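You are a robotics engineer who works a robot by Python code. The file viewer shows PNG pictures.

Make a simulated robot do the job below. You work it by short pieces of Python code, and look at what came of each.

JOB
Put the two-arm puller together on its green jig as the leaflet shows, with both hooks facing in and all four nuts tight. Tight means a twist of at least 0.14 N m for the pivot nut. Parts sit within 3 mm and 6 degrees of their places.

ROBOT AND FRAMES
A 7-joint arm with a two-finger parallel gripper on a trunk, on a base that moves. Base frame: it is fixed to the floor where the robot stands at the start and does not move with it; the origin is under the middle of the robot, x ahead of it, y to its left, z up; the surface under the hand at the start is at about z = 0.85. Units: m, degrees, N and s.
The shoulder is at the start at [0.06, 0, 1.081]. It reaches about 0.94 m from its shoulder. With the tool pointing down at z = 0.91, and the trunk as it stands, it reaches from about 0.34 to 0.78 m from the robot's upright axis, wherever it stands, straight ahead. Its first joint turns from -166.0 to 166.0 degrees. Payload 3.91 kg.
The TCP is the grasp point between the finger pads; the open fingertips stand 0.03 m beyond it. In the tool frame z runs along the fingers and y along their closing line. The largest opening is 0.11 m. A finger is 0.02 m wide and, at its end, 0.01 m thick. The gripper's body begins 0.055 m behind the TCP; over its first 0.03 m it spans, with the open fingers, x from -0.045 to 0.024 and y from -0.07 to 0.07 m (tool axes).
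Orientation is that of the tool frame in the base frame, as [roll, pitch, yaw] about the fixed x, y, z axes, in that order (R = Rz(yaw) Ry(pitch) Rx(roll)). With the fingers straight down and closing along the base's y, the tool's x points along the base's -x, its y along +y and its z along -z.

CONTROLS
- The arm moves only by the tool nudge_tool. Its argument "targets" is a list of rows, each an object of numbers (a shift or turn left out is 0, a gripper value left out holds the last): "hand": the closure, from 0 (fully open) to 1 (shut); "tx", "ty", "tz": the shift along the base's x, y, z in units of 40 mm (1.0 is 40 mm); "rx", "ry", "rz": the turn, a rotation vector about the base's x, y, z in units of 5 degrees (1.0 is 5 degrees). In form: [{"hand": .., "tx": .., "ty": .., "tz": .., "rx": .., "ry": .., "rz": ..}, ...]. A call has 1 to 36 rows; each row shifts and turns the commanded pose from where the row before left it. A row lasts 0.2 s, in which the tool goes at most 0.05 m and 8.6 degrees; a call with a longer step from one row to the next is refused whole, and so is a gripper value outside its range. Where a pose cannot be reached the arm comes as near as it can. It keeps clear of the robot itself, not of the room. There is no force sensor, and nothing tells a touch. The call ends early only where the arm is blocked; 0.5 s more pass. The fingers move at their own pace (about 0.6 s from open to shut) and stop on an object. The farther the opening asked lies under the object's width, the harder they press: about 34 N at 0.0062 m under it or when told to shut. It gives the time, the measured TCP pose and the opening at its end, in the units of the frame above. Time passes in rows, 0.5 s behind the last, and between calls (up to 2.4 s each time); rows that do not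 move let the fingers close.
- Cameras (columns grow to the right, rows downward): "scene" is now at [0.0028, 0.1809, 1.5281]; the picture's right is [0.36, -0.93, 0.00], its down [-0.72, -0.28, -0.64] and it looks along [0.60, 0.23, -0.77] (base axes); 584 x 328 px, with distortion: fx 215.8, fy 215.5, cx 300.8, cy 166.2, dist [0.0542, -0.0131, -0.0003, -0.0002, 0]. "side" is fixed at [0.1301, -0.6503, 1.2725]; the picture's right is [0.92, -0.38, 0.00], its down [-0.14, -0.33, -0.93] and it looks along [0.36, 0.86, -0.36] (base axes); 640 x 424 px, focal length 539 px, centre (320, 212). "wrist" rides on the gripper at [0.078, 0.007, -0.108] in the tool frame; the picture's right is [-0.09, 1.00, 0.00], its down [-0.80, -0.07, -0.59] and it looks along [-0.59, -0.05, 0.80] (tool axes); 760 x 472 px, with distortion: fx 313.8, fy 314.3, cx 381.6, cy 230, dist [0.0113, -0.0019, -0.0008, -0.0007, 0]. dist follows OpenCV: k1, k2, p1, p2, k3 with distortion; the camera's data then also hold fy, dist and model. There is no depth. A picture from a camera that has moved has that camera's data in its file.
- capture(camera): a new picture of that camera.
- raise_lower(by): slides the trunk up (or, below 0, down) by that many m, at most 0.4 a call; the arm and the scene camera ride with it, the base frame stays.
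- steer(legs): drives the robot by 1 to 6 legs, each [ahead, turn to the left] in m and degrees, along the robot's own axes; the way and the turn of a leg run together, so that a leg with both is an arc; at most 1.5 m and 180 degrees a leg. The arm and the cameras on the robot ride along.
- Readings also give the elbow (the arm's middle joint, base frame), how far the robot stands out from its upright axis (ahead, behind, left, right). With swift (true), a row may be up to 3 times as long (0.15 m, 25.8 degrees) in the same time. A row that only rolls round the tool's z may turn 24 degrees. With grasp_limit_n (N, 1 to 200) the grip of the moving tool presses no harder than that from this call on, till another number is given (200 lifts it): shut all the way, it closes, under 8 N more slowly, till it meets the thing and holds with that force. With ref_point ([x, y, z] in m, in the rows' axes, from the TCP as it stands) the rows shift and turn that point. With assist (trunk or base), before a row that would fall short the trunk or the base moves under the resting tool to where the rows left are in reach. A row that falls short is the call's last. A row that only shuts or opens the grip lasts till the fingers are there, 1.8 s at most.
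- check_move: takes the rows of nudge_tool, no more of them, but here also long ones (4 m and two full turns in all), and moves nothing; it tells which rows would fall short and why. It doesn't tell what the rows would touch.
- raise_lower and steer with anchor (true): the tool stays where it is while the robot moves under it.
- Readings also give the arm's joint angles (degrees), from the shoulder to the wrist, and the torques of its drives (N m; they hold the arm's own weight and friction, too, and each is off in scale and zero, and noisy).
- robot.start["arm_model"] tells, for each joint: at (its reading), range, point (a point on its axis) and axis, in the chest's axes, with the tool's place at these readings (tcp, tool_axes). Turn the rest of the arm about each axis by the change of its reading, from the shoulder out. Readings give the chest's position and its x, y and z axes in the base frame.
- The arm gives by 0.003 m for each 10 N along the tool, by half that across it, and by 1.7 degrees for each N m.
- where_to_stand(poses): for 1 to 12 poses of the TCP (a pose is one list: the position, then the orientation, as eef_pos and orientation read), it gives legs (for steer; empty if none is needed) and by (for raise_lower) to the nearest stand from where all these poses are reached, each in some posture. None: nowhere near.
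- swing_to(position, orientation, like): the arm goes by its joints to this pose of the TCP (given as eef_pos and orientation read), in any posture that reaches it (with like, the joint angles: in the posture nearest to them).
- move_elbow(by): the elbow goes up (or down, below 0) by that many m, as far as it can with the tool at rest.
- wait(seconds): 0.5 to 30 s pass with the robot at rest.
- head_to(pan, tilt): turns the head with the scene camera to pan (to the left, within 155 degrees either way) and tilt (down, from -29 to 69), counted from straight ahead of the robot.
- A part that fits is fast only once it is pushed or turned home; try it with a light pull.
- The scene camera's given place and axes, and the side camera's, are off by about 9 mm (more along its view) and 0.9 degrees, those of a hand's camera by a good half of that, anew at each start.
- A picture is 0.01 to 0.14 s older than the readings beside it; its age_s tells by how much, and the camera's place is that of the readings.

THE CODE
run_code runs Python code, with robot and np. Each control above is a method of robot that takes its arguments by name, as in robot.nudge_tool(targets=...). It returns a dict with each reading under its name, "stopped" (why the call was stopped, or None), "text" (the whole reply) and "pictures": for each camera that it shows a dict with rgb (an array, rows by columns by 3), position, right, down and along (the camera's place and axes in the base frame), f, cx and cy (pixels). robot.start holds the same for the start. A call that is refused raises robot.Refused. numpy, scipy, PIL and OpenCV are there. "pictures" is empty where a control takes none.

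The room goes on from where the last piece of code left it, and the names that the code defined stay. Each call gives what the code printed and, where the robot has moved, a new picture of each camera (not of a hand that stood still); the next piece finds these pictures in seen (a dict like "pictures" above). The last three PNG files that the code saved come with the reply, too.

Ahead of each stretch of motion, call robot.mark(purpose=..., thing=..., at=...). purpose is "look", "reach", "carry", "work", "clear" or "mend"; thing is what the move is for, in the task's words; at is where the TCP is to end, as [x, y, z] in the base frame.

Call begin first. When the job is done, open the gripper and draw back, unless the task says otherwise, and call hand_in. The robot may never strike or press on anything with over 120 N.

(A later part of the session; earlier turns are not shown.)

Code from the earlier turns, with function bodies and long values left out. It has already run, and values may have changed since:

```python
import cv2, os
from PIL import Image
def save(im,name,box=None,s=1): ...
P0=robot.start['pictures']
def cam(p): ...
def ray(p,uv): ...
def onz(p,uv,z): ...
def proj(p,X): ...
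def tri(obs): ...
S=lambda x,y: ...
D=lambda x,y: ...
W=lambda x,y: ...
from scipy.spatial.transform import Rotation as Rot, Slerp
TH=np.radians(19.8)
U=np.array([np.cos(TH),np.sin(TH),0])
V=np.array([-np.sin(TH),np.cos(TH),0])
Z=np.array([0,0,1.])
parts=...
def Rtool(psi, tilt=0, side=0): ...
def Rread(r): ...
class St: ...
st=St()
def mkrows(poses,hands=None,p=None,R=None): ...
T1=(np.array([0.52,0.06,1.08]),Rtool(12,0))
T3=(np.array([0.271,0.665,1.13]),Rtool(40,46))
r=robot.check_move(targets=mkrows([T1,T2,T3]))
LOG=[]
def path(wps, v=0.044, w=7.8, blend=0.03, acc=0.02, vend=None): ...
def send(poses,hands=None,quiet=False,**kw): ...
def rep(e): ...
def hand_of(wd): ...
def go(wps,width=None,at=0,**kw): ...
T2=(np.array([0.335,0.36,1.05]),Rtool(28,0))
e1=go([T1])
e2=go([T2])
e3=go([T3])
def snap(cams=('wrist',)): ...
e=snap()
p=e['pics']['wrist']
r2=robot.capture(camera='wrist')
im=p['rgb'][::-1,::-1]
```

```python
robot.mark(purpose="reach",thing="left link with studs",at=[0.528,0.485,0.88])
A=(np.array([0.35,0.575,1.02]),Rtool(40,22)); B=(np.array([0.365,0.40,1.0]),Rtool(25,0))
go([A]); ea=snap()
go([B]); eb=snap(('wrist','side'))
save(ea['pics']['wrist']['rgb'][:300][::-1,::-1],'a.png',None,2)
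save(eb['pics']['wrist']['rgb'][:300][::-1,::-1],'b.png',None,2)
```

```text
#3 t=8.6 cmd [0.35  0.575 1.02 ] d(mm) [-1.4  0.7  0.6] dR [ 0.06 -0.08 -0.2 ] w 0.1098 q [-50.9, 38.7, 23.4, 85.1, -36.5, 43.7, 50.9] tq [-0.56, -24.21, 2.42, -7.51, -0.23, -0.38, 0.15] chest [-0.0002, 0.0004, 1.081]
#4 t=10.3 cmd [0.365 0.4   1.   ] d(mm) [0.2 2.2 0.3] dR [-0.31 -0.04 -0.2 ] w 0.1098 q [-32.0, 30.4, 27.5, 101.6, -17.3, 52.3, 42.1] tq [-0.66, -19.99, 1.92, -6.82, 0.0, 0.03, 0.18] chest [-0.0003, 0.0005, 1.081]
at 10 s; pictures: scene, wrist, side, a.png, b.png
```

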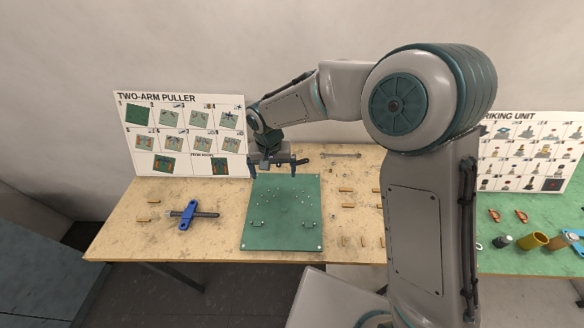

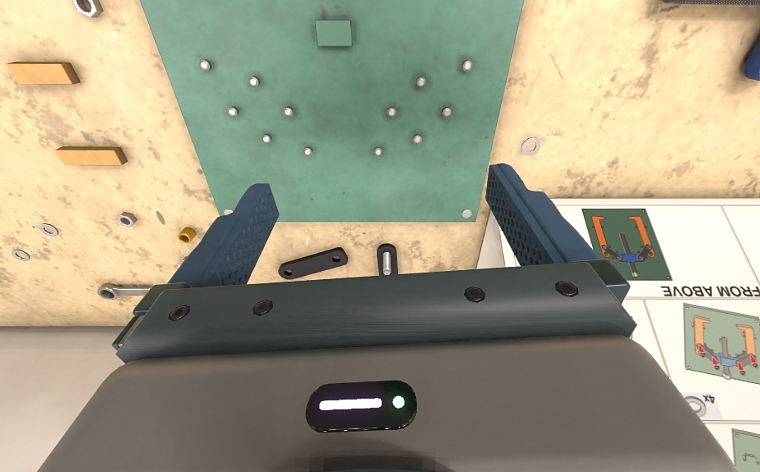

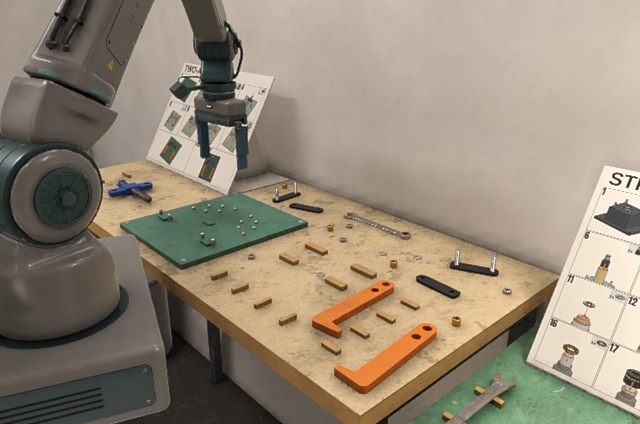

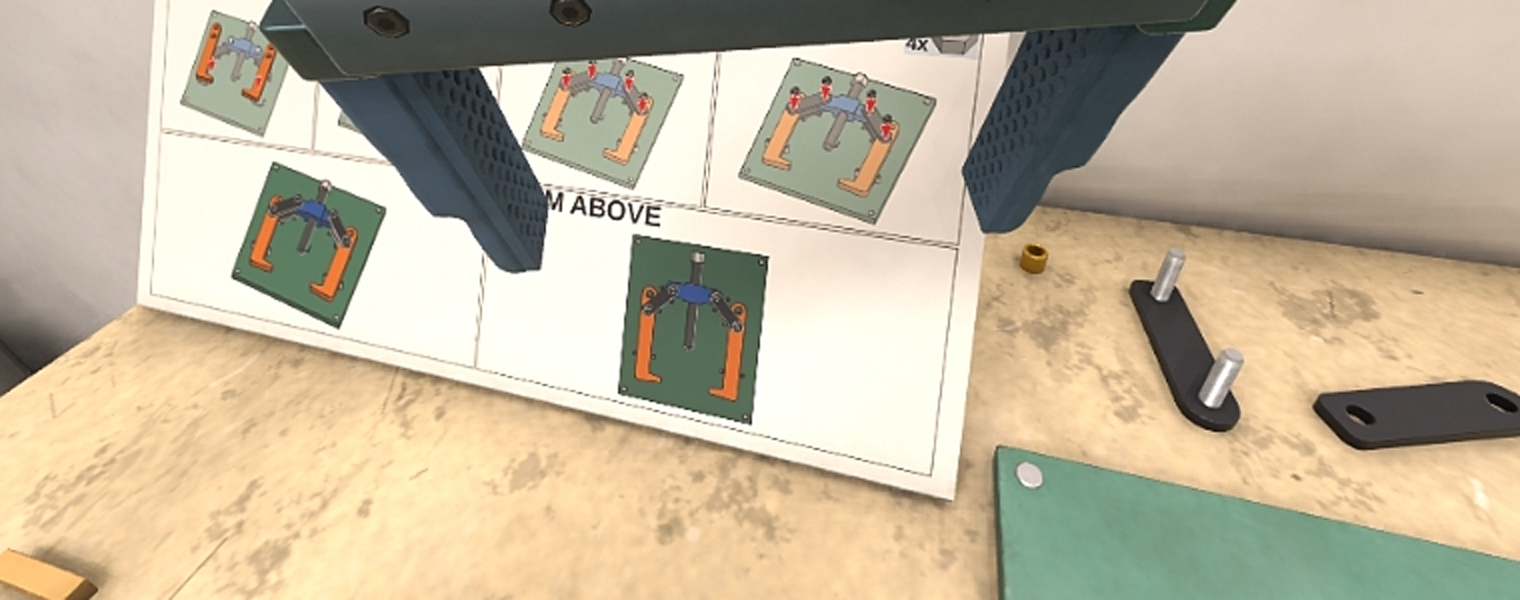

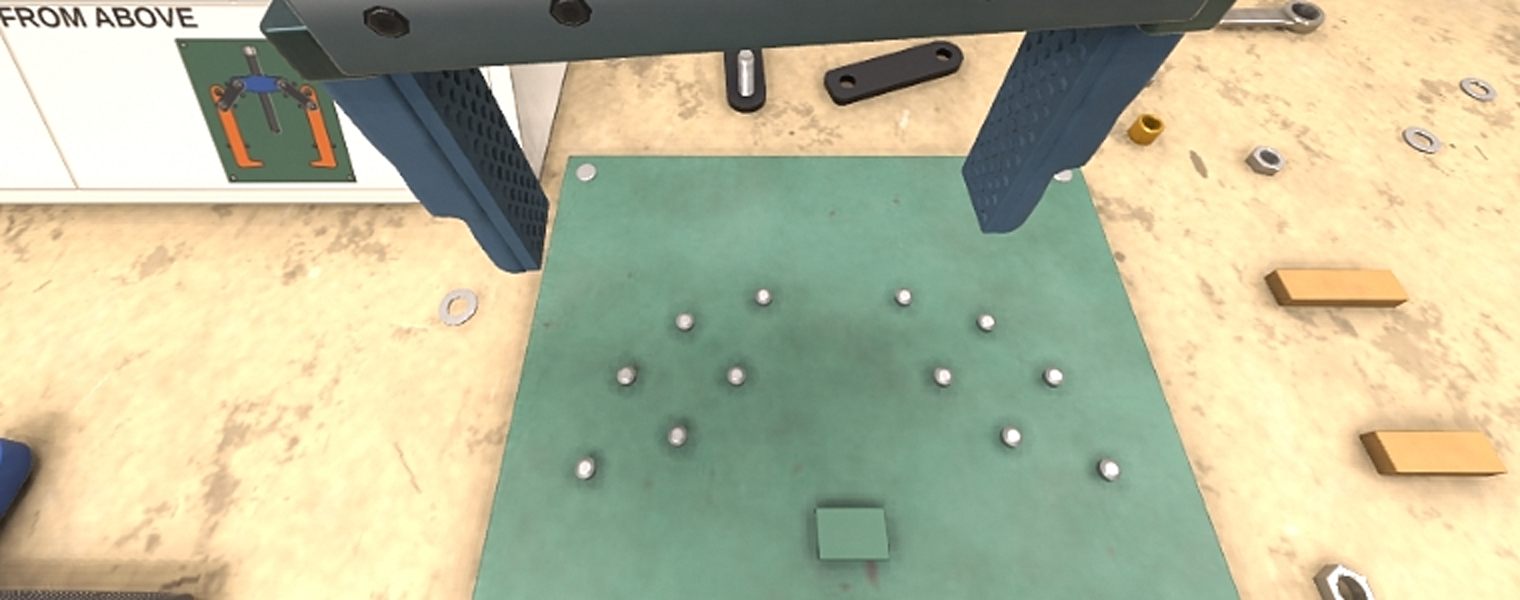

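```python
def flip(p): return p['rgb'][::-1,::-1]
def rect(p,O,ex,ey,w,h,res):
    # orthographic view of the plane through O (centre); ex = picture right, ey = picture up
    nx,ny=int(w/res),int(h/res)
    xs=(np.arange(nx)-nx/2+.5)*res; ys=-(np.arange(ny)-ny/2+.5)*res
    X=np.array(O)[None,None]+xs[None,:,None]*np.array(ex)+ys[:,None,None]*np.array(ey)
    uv=projn(p,X.reshape(-1,3)).reshape(ny,nx,2).astype(np.float32)
    return cv2.remap(p['rgb'],uv[...,0],uv[...,1],cv2.INTER_CUBIC)
def projn(p,X):
    c,R,K,d=cam(p); Xc=(np.array(X,float).reshape(-1,3)-c)@R
    x=Xc[:,0]/Xc[:,2];y=Xc[:,1]/Xc[:,2];r2=x*x+y*y;k=1+d[0]*r2+d[1]*r2*r2
    xd=x*k+2*d[2]*x*y+d[3]*(r2+2*x*x); yd=y*k+d[2]*(r2+2*y*y)+2*d[3]*x*y
    return np.c_[K[0,0]*xd+K[0,2],K[1,1]*yd+K[1,2]]
def gam(im,g=0.6): return (255*(im/255.)**g).astype(np.uint8)
ia=flip(ea['pics']['wrist']); ib=flip(eb['pics']['wrist']); i3=flip(e3['pics']['wrist'])
def crop(im,box,s,g=1): 
    x0,y0,x1,y1=box; return gam(cv2.resize(np.ascontiguousarray(im[y0:y1,x0:x1]),None,fx=s,fy=s,interpolation=cv2.INTER_LANCZOS4),g)
def hcat(ims):
    h=max(i.shape[0] for i in ims); return np.hstack([np.pad(i,((0,h-i.shape[0]),(0,6),(0,0))) for i in ims])
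def put(name,im): Image.fromarray(im).save(name)
put('a.png',hcat([crop(ia,(310,290,385,360),11,0.7),crop(ia,(120,255,195,325),11,0.7)]))
put('b.png',hcat([crop(ia,(545,280,760,410),7,0.6)]))
put('c.png',hcat([crop(i3,(250,420,335,472),10,0.7),crop(i3,(330,245,410,310),10,0.7)]))
```

```text
at 10 s; pictures: a.png, b.png, c.png
```

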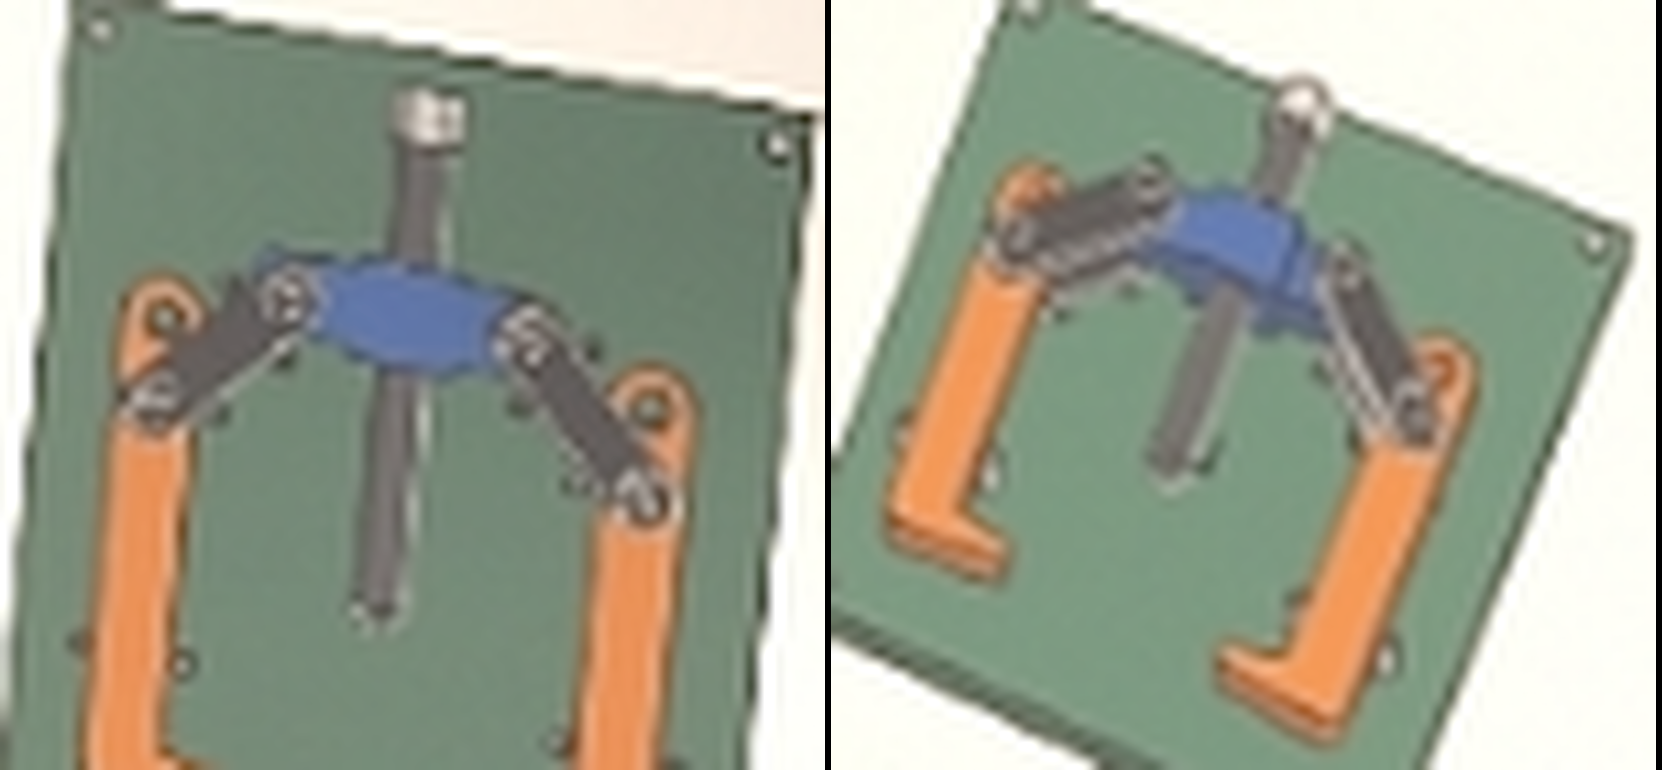

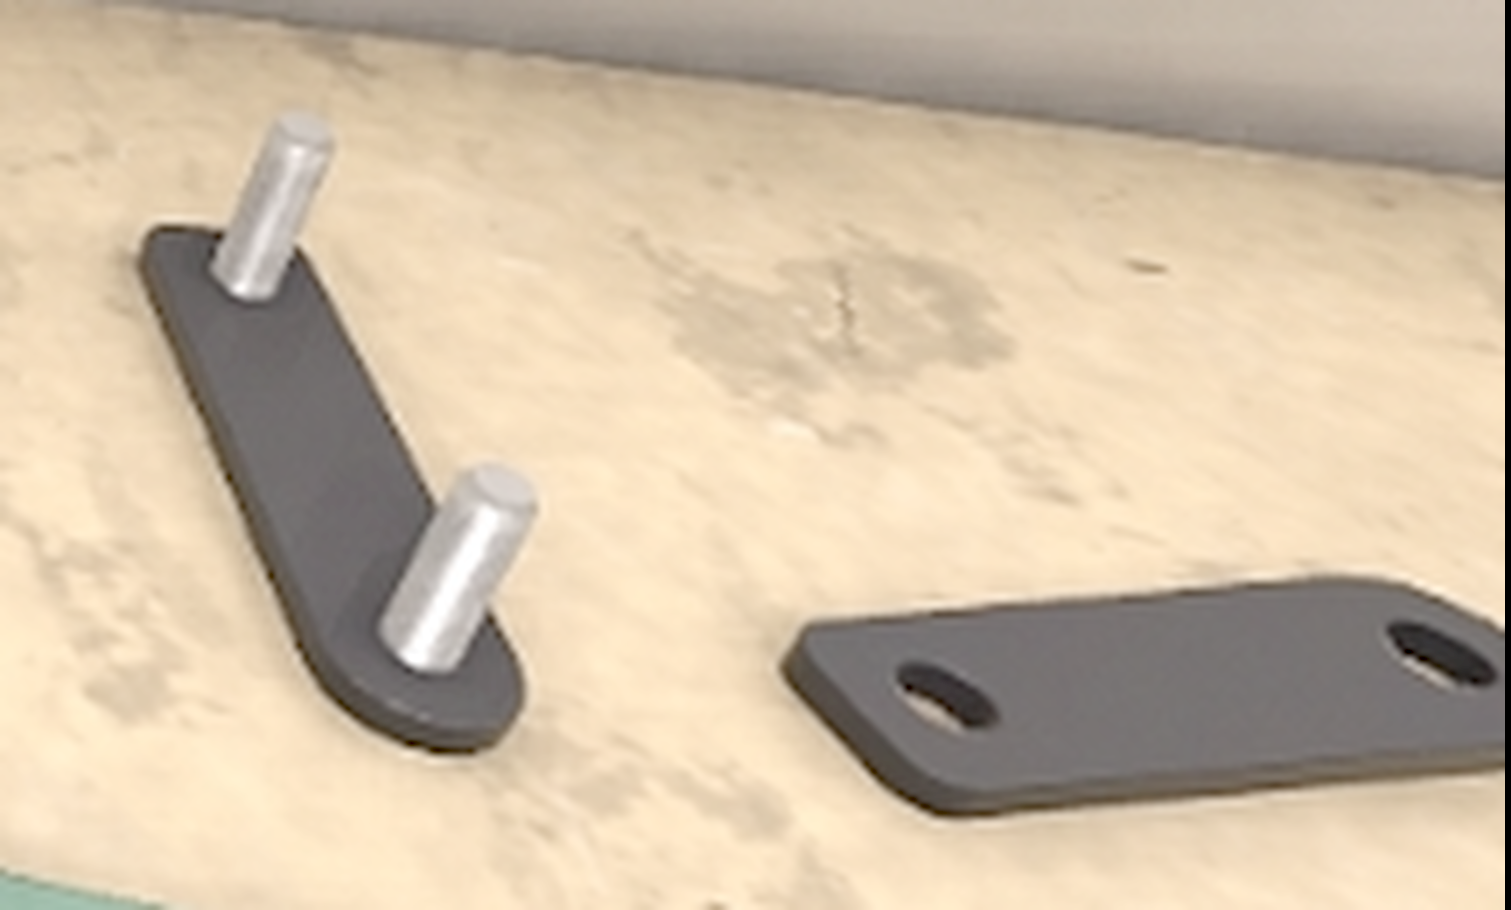

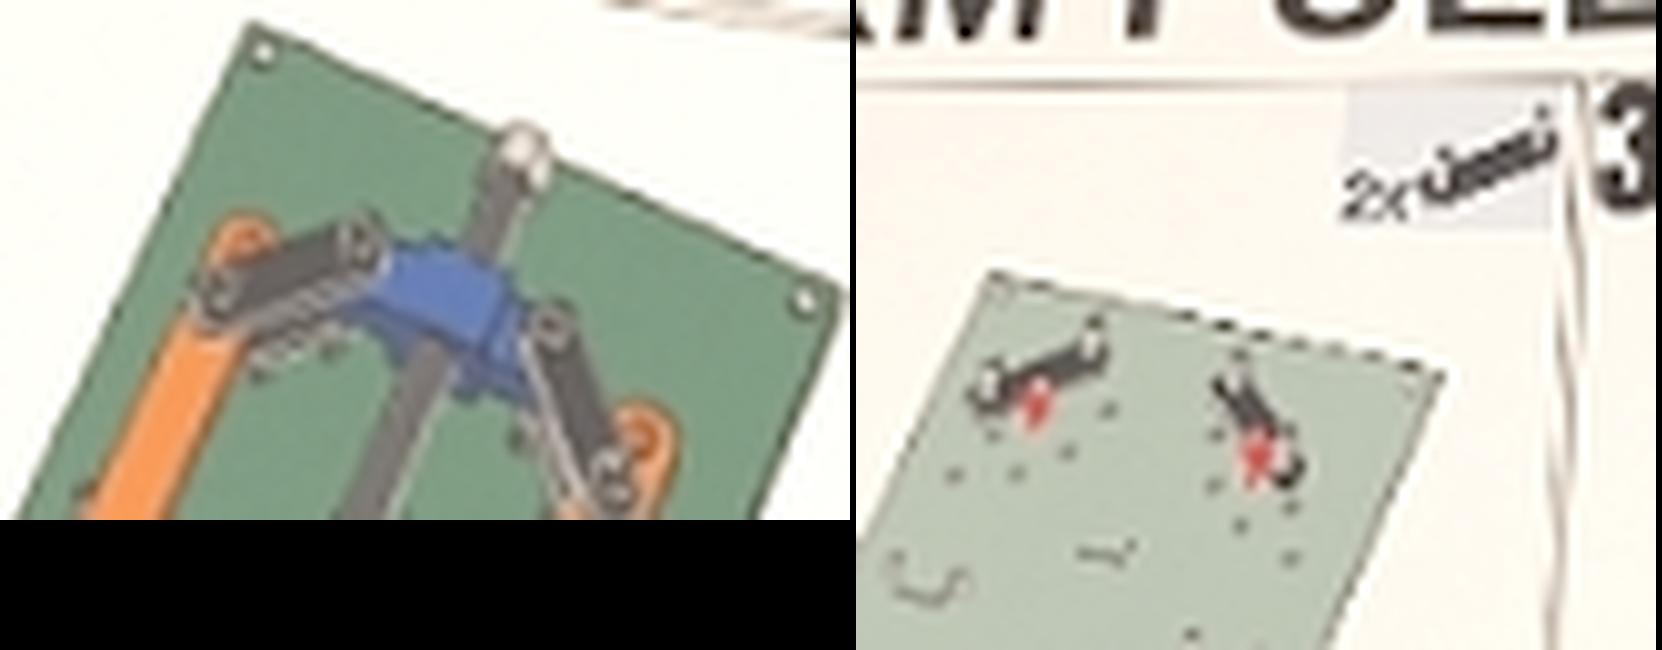

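```python
pa=ea['pics']['wrist'];pb=eb['pics']['wrist']
def uvz(u,v,z): return u*U+v*V+z*Z
def touv(X): X=np.array(X); return np.stack([X@U,X@V,X[...,2]],-1)
put('a.png',hcat([gam(rect(pa,uvz(0.665,0.26,0.854),-V,U,0.24,0.14,0.00016),0.6)]))
put('b.png',gam(rect(pb,uvz(0.53,0.24,0.865),-V,U,0.30,0.26,0.0002),0.9))
for e in LOG:
    if 'wrist' in e['pics']:
        c,R,K,d=cam(e['pics']['wrist']); Rt=Rread(e['r']).as_matrix(); pt=np.array(e['r']['eef_pos'])
        print(Rt.T@(c-pt), Rot.from_matrix(Rt.T@R).as_rotvec(degrees=True), '| cmd', e['R'].as_matrix().T@(c-e['p']), Rot.from_matrix(e['R'].as_matrix().T@R).as_rotvec(degrees=True))
AM=robot.start['arm_model']
def fk(r):
    q=np.array(r['joint angles'])-np.array(AM['at'])
    Rm=np.eye(3);t=np.zeros(3)
    for a,pt,ax in zip(q,AM['point'],AM['axis']):
        ax=np.array(ax)/np.linalg.norm(ax);pt=np.array(pt)
        Rj=Rot.from_rotvec(ax*np.radians(a)).as_matrix()
        t=t+Rm@(pt-Rj@pt);Rm=Rm@Rj
    C=np.array(r['chest axes']).T
    return np.array(r['chest position'])+C@(Rm@np.array(AM['tcp'])+t), Rot.from_matrix(C@Rm@np.array(AM['tool_axes']).T)
for e in LOG:
    p_,R_=fk(e['r']); print(((p_-e['p'])*1000).round(1),((np.array(e['r']['eef_pos'])-e['p'])*1000).round(1),(R_*e['R'].inv()).as_rotvec(degrees=True).round(2),(Rread(e['r'])*e['R'].inv()).as_rotvec(degrees=True).round(2))
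```

```text
[ 0.0774  0.008  -0.1075] [-27.6409 -30.179   91.4752] | cmd [ 0.0756  0.0078 -0.1071] [-27.3501 -30.0307  91.7962]
[ 0.0755  0.0055 -0.1064] [-27.5409 -30.0772  91.4778] | cmd [ 0.076   0.0073 -0.1071] [-27.5303 -30.2693  91.6134]
[ 0.0757  0.0063 -0.1077] [-27.5372 -30.0514  91.5382] | cmd [ 0.0743  0.0091 -0.1081] [-27.1904 -30.271   91.6466]
[-0.3  1.6 -1. ] [ 0.   2.5 -1. ] [-0.14  0.3  -0.17] [-0.16  0.27 -0.2 ]
[-0.8  1.2 -0.8] [-1.4  1.6 -0.9] [0.03 0.16 0.02] [-0.01  0.22 -0.  ]
[0.1 1.3 0. ] [1.5 0.5 0.3] [-0.03  0.31 -0.19] [-0.03  0.36 -0.18]
[0.8 1.  0.4] [-1.4  0.7  0.6] [ 0.11 -0.08 -0.26] [ 0.06 -0.08 -0.2 ]
[0.5 2.2 0.7] [0.2 2.2 0.3] [-0.16 -0.02 -0.13] [-0.31 -0.04 -0.2 ]
at 10 s; pictures: a.png, b.png
```

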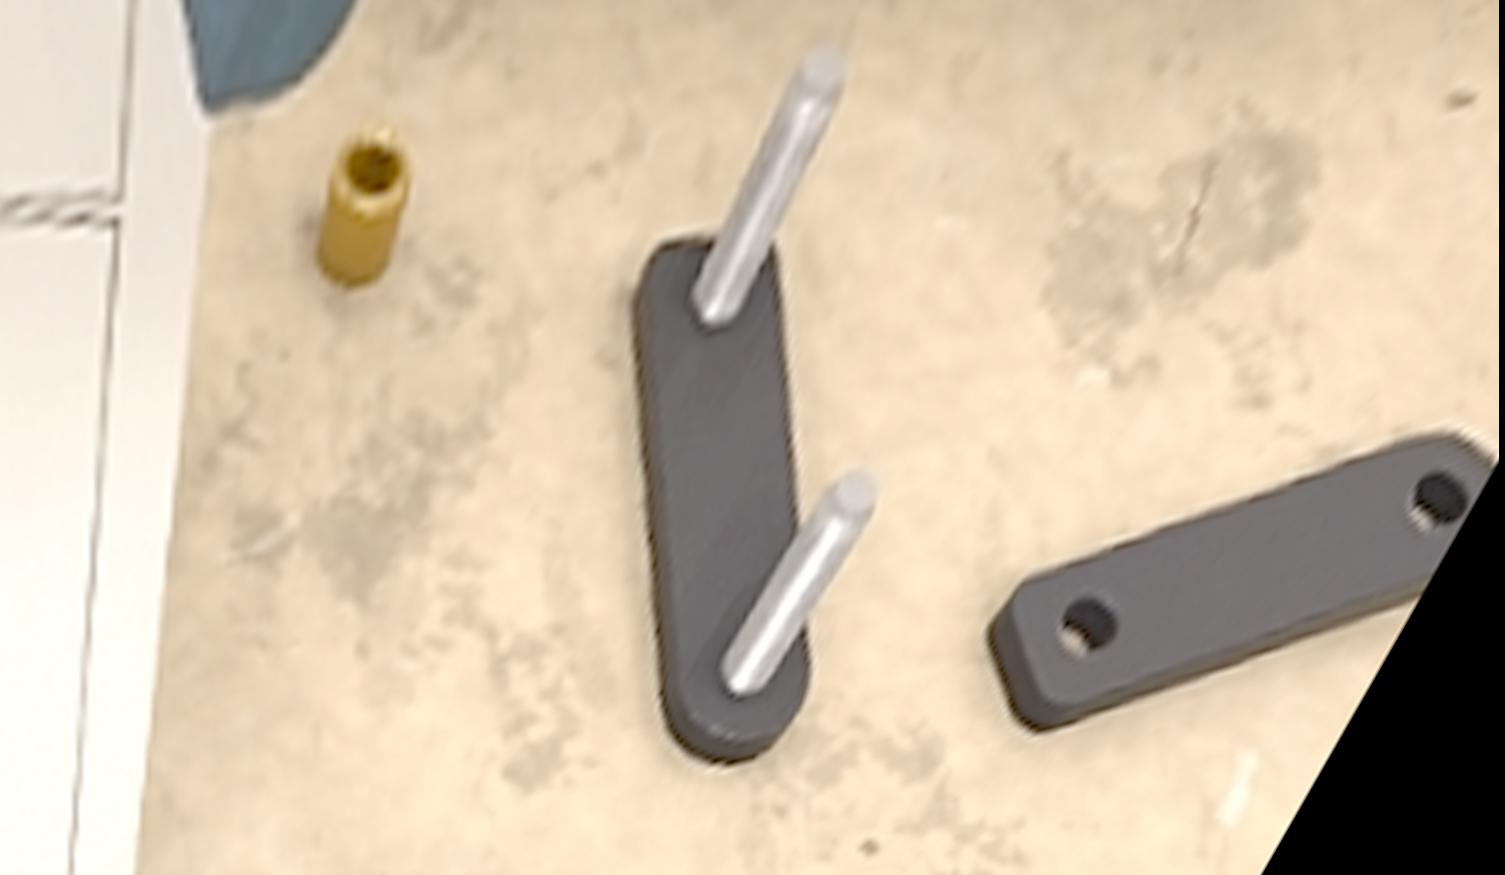

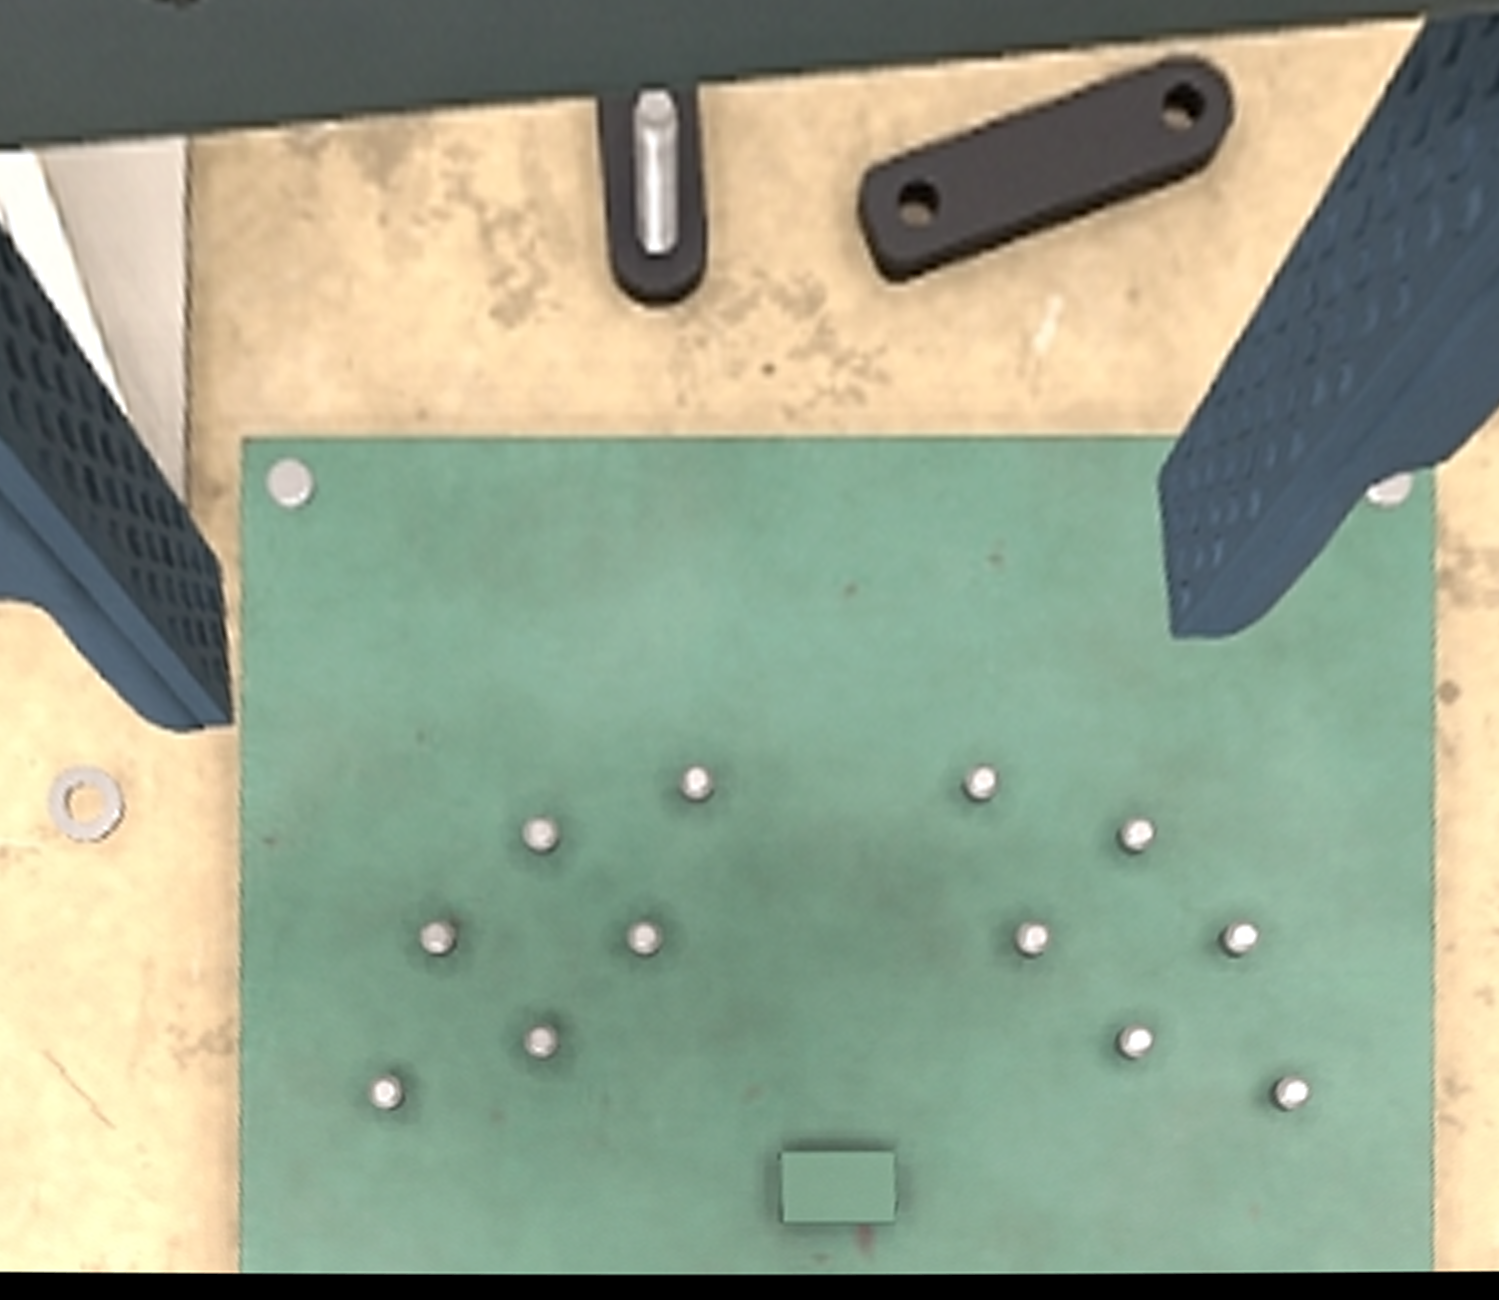

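```python
def avgcap(n=6):
    ims=[robot.capture(camera='wrist')['pictures']['wrist']['rgb'].astype(np.float32) for _ in range(n)]
    return np.mean(ims,0)
pbm=dict(pb); pbm['rgb']=avgcap(6).round().astype(np.uint8)
up=0.5*U+0.866*Z
for k,pp in (('a',pa),('b',pbm)):
    pass
O=uvz(0.56,0.38,0.853)+0.105*V+0.062*up
ra=rect(pa,O,-V,up,0.09,0.09,0.00012); rb=rect(pbm,O,-V,up,0.09,0.09,0.00012)
put('a.png',hcat([gam(ra,0.8),gam(rb,0.8)]))
p3=e3['pics']['wrist']
O=uvz(0.56,0.38,0.853)+0.32*V+0.062*up
put('b.png',hcat([gam(rect(pa,O,-V,up,0.09,0.09,0.00012),0.8),gam(rect(p3,O,-V,up,0.09,0.09,0.00012),0.8)]))
put('c.png',hcat([crop(i3,(545,385,625,440),10,0.8),crop(i3,(425,275,495,315),11,0.8)]))
```

```text
at 10 s; pictures: a.png, b.png, c.png
```

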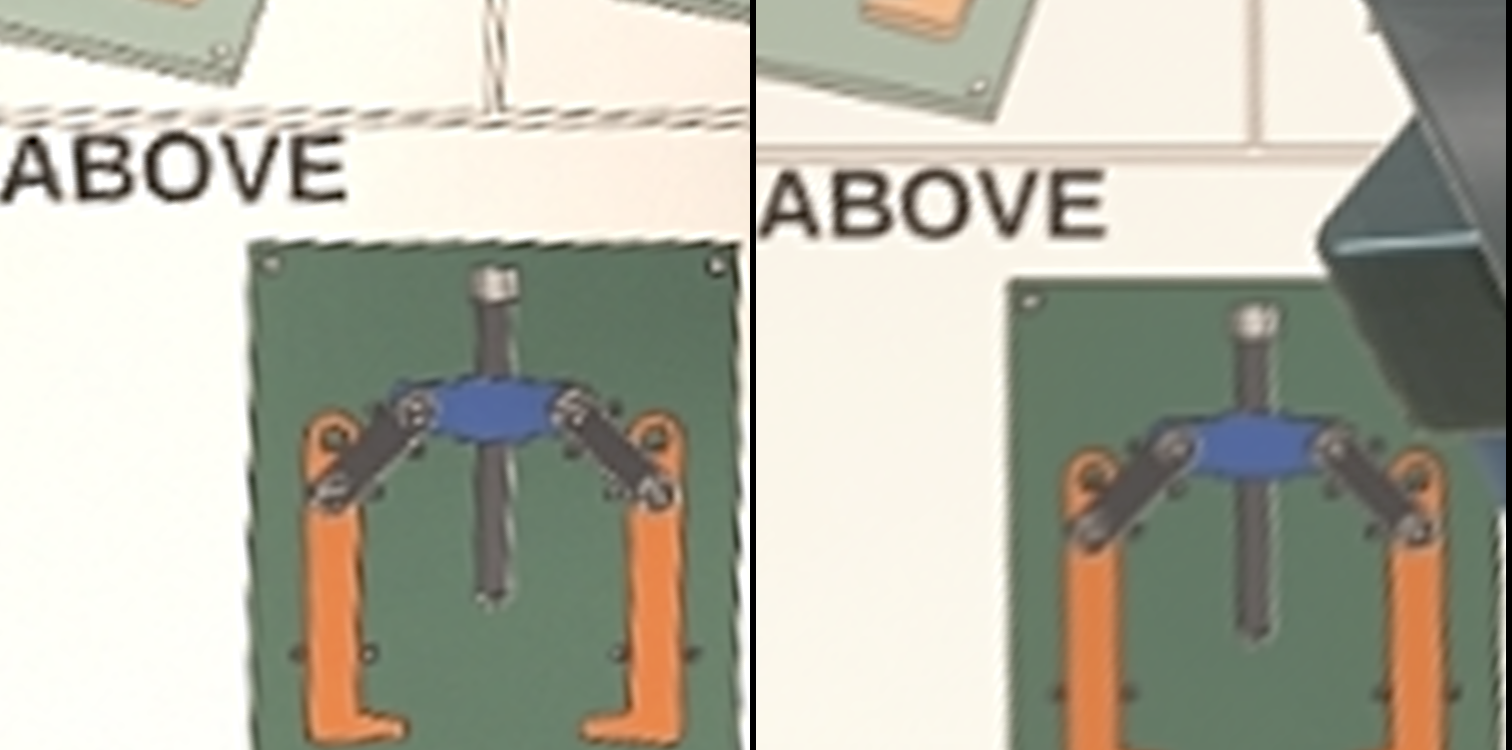

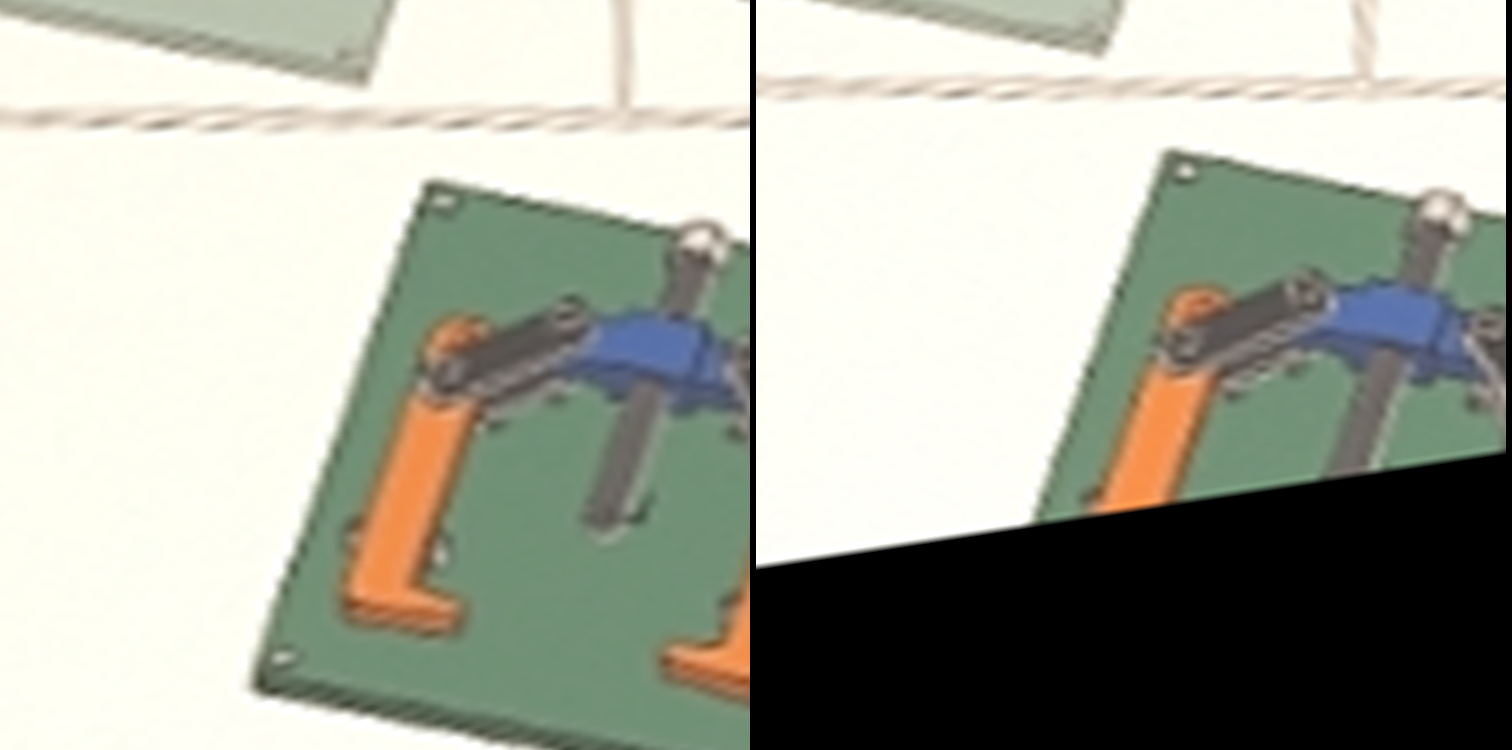

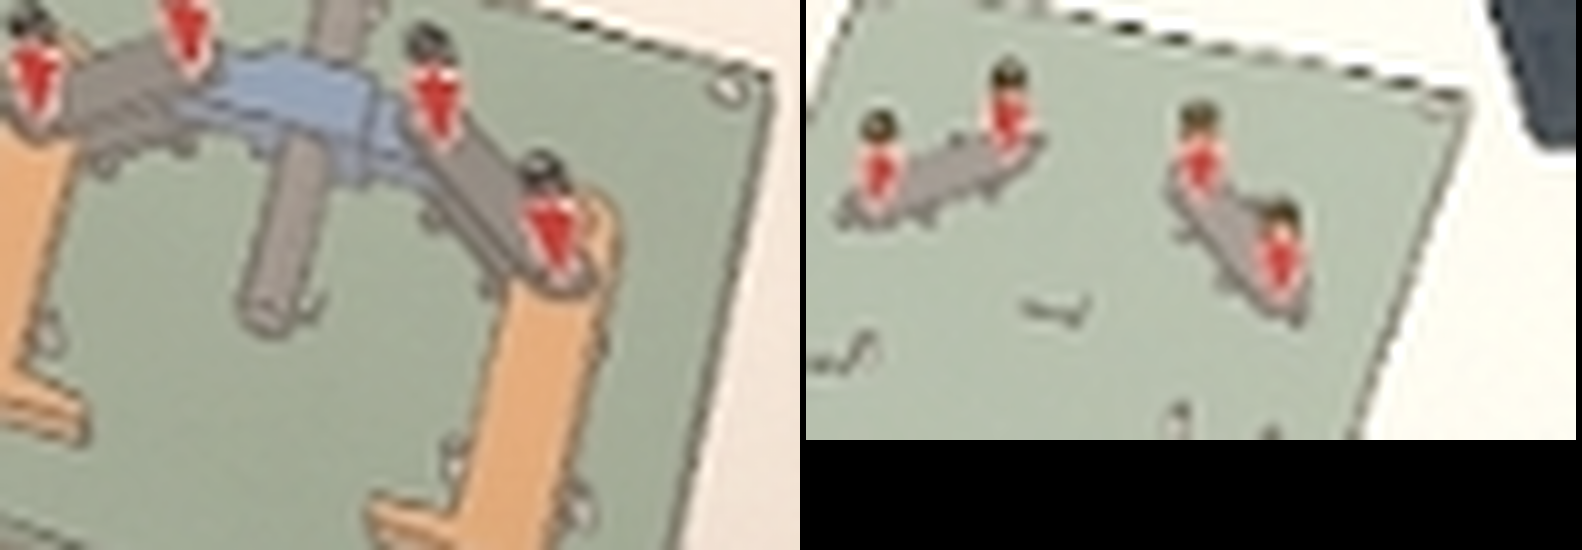

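```python
O=uvz(0.56,0.38,0.853)+0.090*V+0.055*up
ra=rect(pa,O,-V,up,0.06,0.026,0.00004); rb=rect(pbm,O-0.0045*up-0.0007*V,-V,up,0.06,0.026,0.00004)
ga=cv2.GaussianBlur(ra.astype(np.float32),(0,0),6); gb=cv2.GaussianBlur(rb.astype(np.float32),(0,0),6)
Wm=np.eye(2,3,dtype=np.float32)
cc,Wm=cv2.findTransformECC(ga[...,0],gb[...,0],Wm,cv2.MOTION_AFFINE,(3,200,1e-6),None,5)
rb2=cv2.warpAffine(rb,Wm,ra.shape[1::-1],flags=cv2.INTER_LINEAR+cv2.WARP_INVERSE_MAP)
m=(ra.astype(np.float32)+rb2)/2
m=cv2.GaussianBlur(m,(0,0),3); m=m+0.8*(m-cv2.GaussianBlur(m,(0,0),16))
m=np.clip((m-30)*1.5,0,255).astype(np.uint8)
print(cc,Wm)
put('a.png',np.vstack([m,np.clip((rb2.astype(float)-30)*1.5,0,255).astype(np.uint8)]))
```

```text
0.7712550146342575 [[  1.0001   0.0125 -11.3752]
 [  0.0072   1.0099  -4.3287]]
at 10 s; pictures: a.png
```

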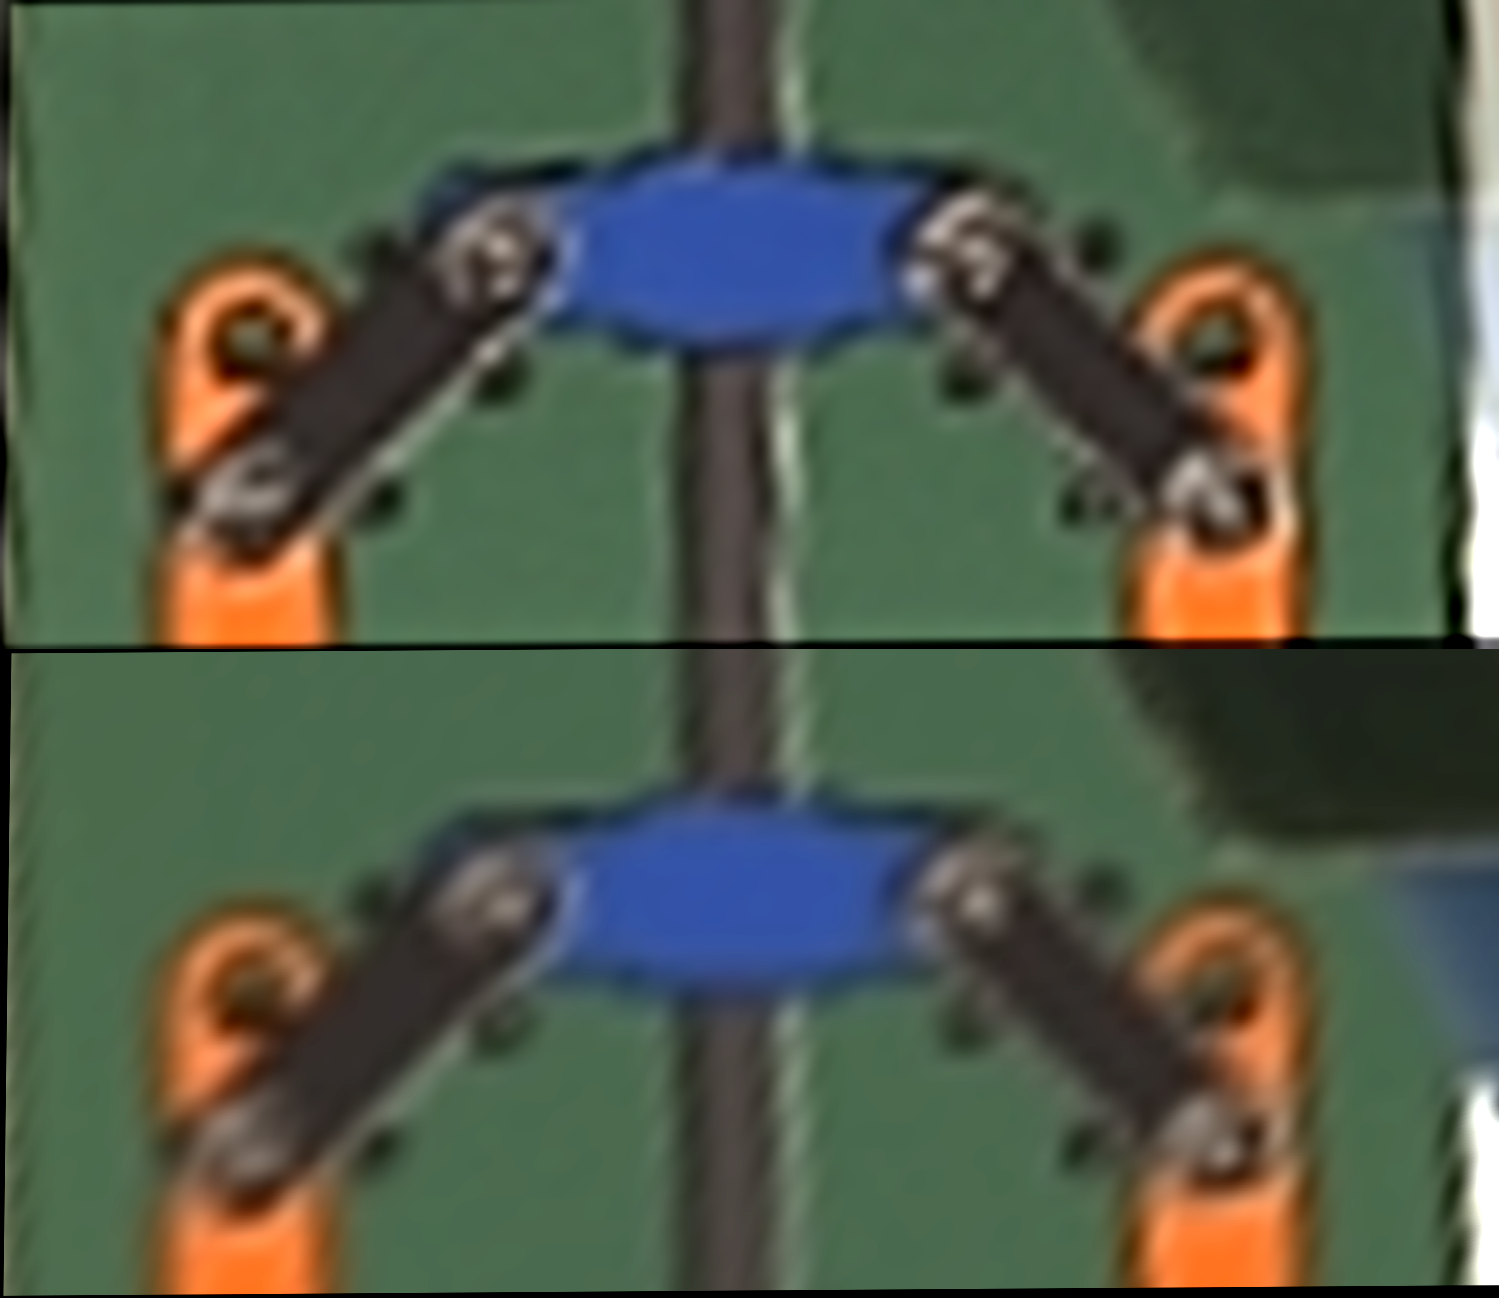

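```python
L0=uvz(0.56,0.38,0.853); nL=-0.866*U+0.5*Z
K1=(L0+0.14*V+(0.175+0.078)*up+0.068*nL,Rtool(19.8,60))
K2=(L0+0.16*V+(0.012+0.078)*up+0.068*nL,Rtool(19.8,60))
mid=(L0+0.04*V+0.19*up+0.13*nL,Rtool(22,35))
print(K1[0],K2[0],mid[0],touv(mid[0]))
print(robot.check_move(targets=mkrows([mid,K1,K2]))['text'])
# plane check from the hand pictures
F=lambda x,y:(759-x,471-y)
print(touv(tri([(pa,F(955/2,172+498/2)),(P0['scene'],S(594,342))])[0]))
print(touv(tri([(pa,F(697/2,172+257/2)),(pb,F(250/2,172+50/2))])[0]), (tri([(pa,F(697/2,172+257/2)),(pb,F(250/2,172+50/2))])[0]-L0)@nL)
X,res=tri([(pa,F(860/2,172+79/2)),(p3,F(400+1082/6,230+910/6))]); print(touv(X),res,(X-L0)@nL)
```

```text
[0.4144 0.7019 1.1061] [0.3309 0.6931 0.9649] [0.3681 0.5789 1.0825] [0.5424 0.42   1.0825]
every row is in reach
[0.5332 0.3672 0.895 ]
[0.5973 0.4715 0.912 ] -0.002812483932310296
[0.6398 0.413  0.9829] [0.0016, 0.0016] -0.0041714385787000735
at 10 s; pictures: scene, wrist, side
```

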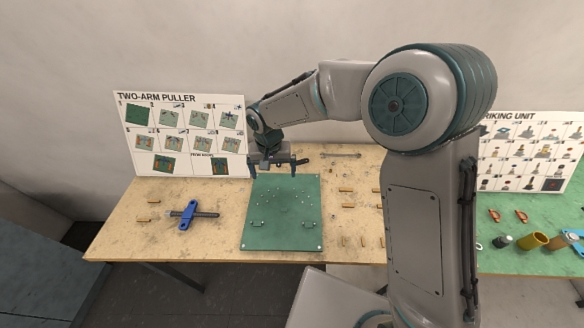

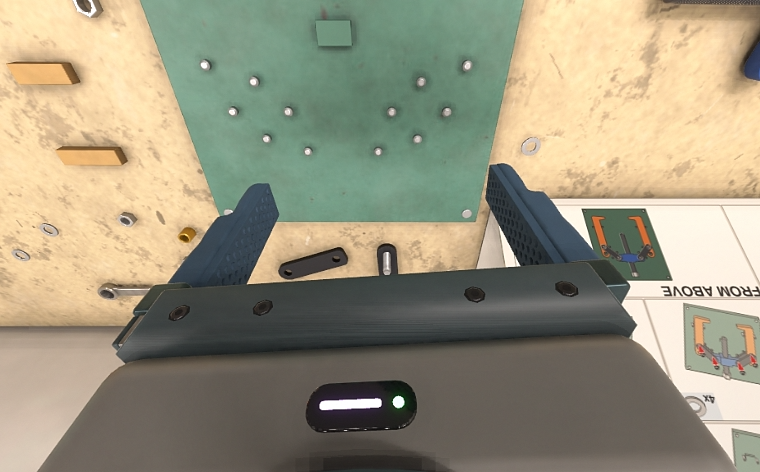

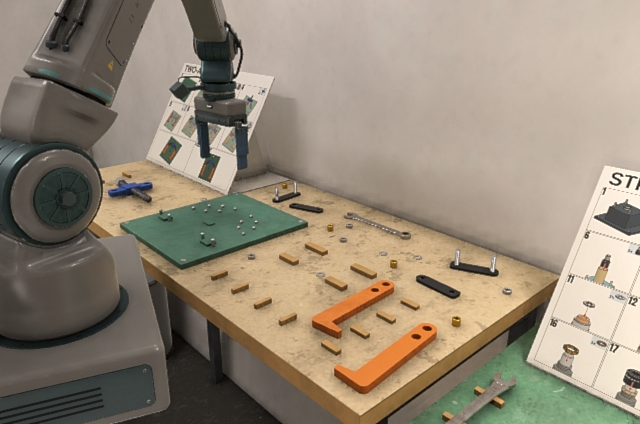

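```python
K1=(L0+0.14*V+(0.175+0.078)*up+0.06*nL,Rtool(19.8,60))
K2=(L0+0.16*V+(0.012+0.078)*up+0.06*nL,Rtool(19.8,60))
robot.mark(purpose="look",thing="leaflet: which way round the links lie",at=list(K2[0]))
go([mid,K1],blend=0.08); k1=snap(); k1['avg']=avgcap(4)
go([K2]); k2=snap(); k2['avg']=avgcap(4)
def wp(e):
    p=dict(e['pics']['wrist'])
    if 'avg' in e: p['rgb']=e['avg'].round().astype(np.uint8)
    return p
put('a.png',gam(rect(wp(k1),L0+0.11*V+0.225*up-0.003*nL,-V,up,0.21,0.09,0.00013),0.9))
put('b.png',gam(rect(wp(k1),L0+0.265*V+0.225*up-0.003*nL,-V,up,0.11,0.09,0.0001),0.9))
put('c.png',gam(rect(wp(k2),L0+0.10*V+0.055*up-0.003*nL,-V,up,0.08,0.07,0.00006),0.8))
```

```text
#5 t=12.8 cmd [0.4209 0.7042 1.1021] d(mm) [ 0.9  2.  -0.5] dR [0.11 0.14 0.16] w 0.1098 q [-73.2, 53.6, 0.0, 54.3, -65.4, 49.8, 88.7] tq [-0.75, -29.88, -0.99, -8.22, -0.78, -0.15, 0.16] chest [-0.0003, 0.0004, 1.0811]
#6 t=14.3 cmd [0.3374 0.6954 0.9609] d(mm) [0.3 1.3 0.3] dR [0.01 0.11 0.09] w 0.1098 q [-83.2, 58.6, -5.6, 68.9, -75.4, 47.0, 114.8] tq [-0.23, -29.37, -1.68, -7.47, -0.53, 0.36, 0.09] chest [0.0001, 0.0008, 1.0794]
at 14 s; pictures: scene, wrist, side, a.png, b.png, c.png
```

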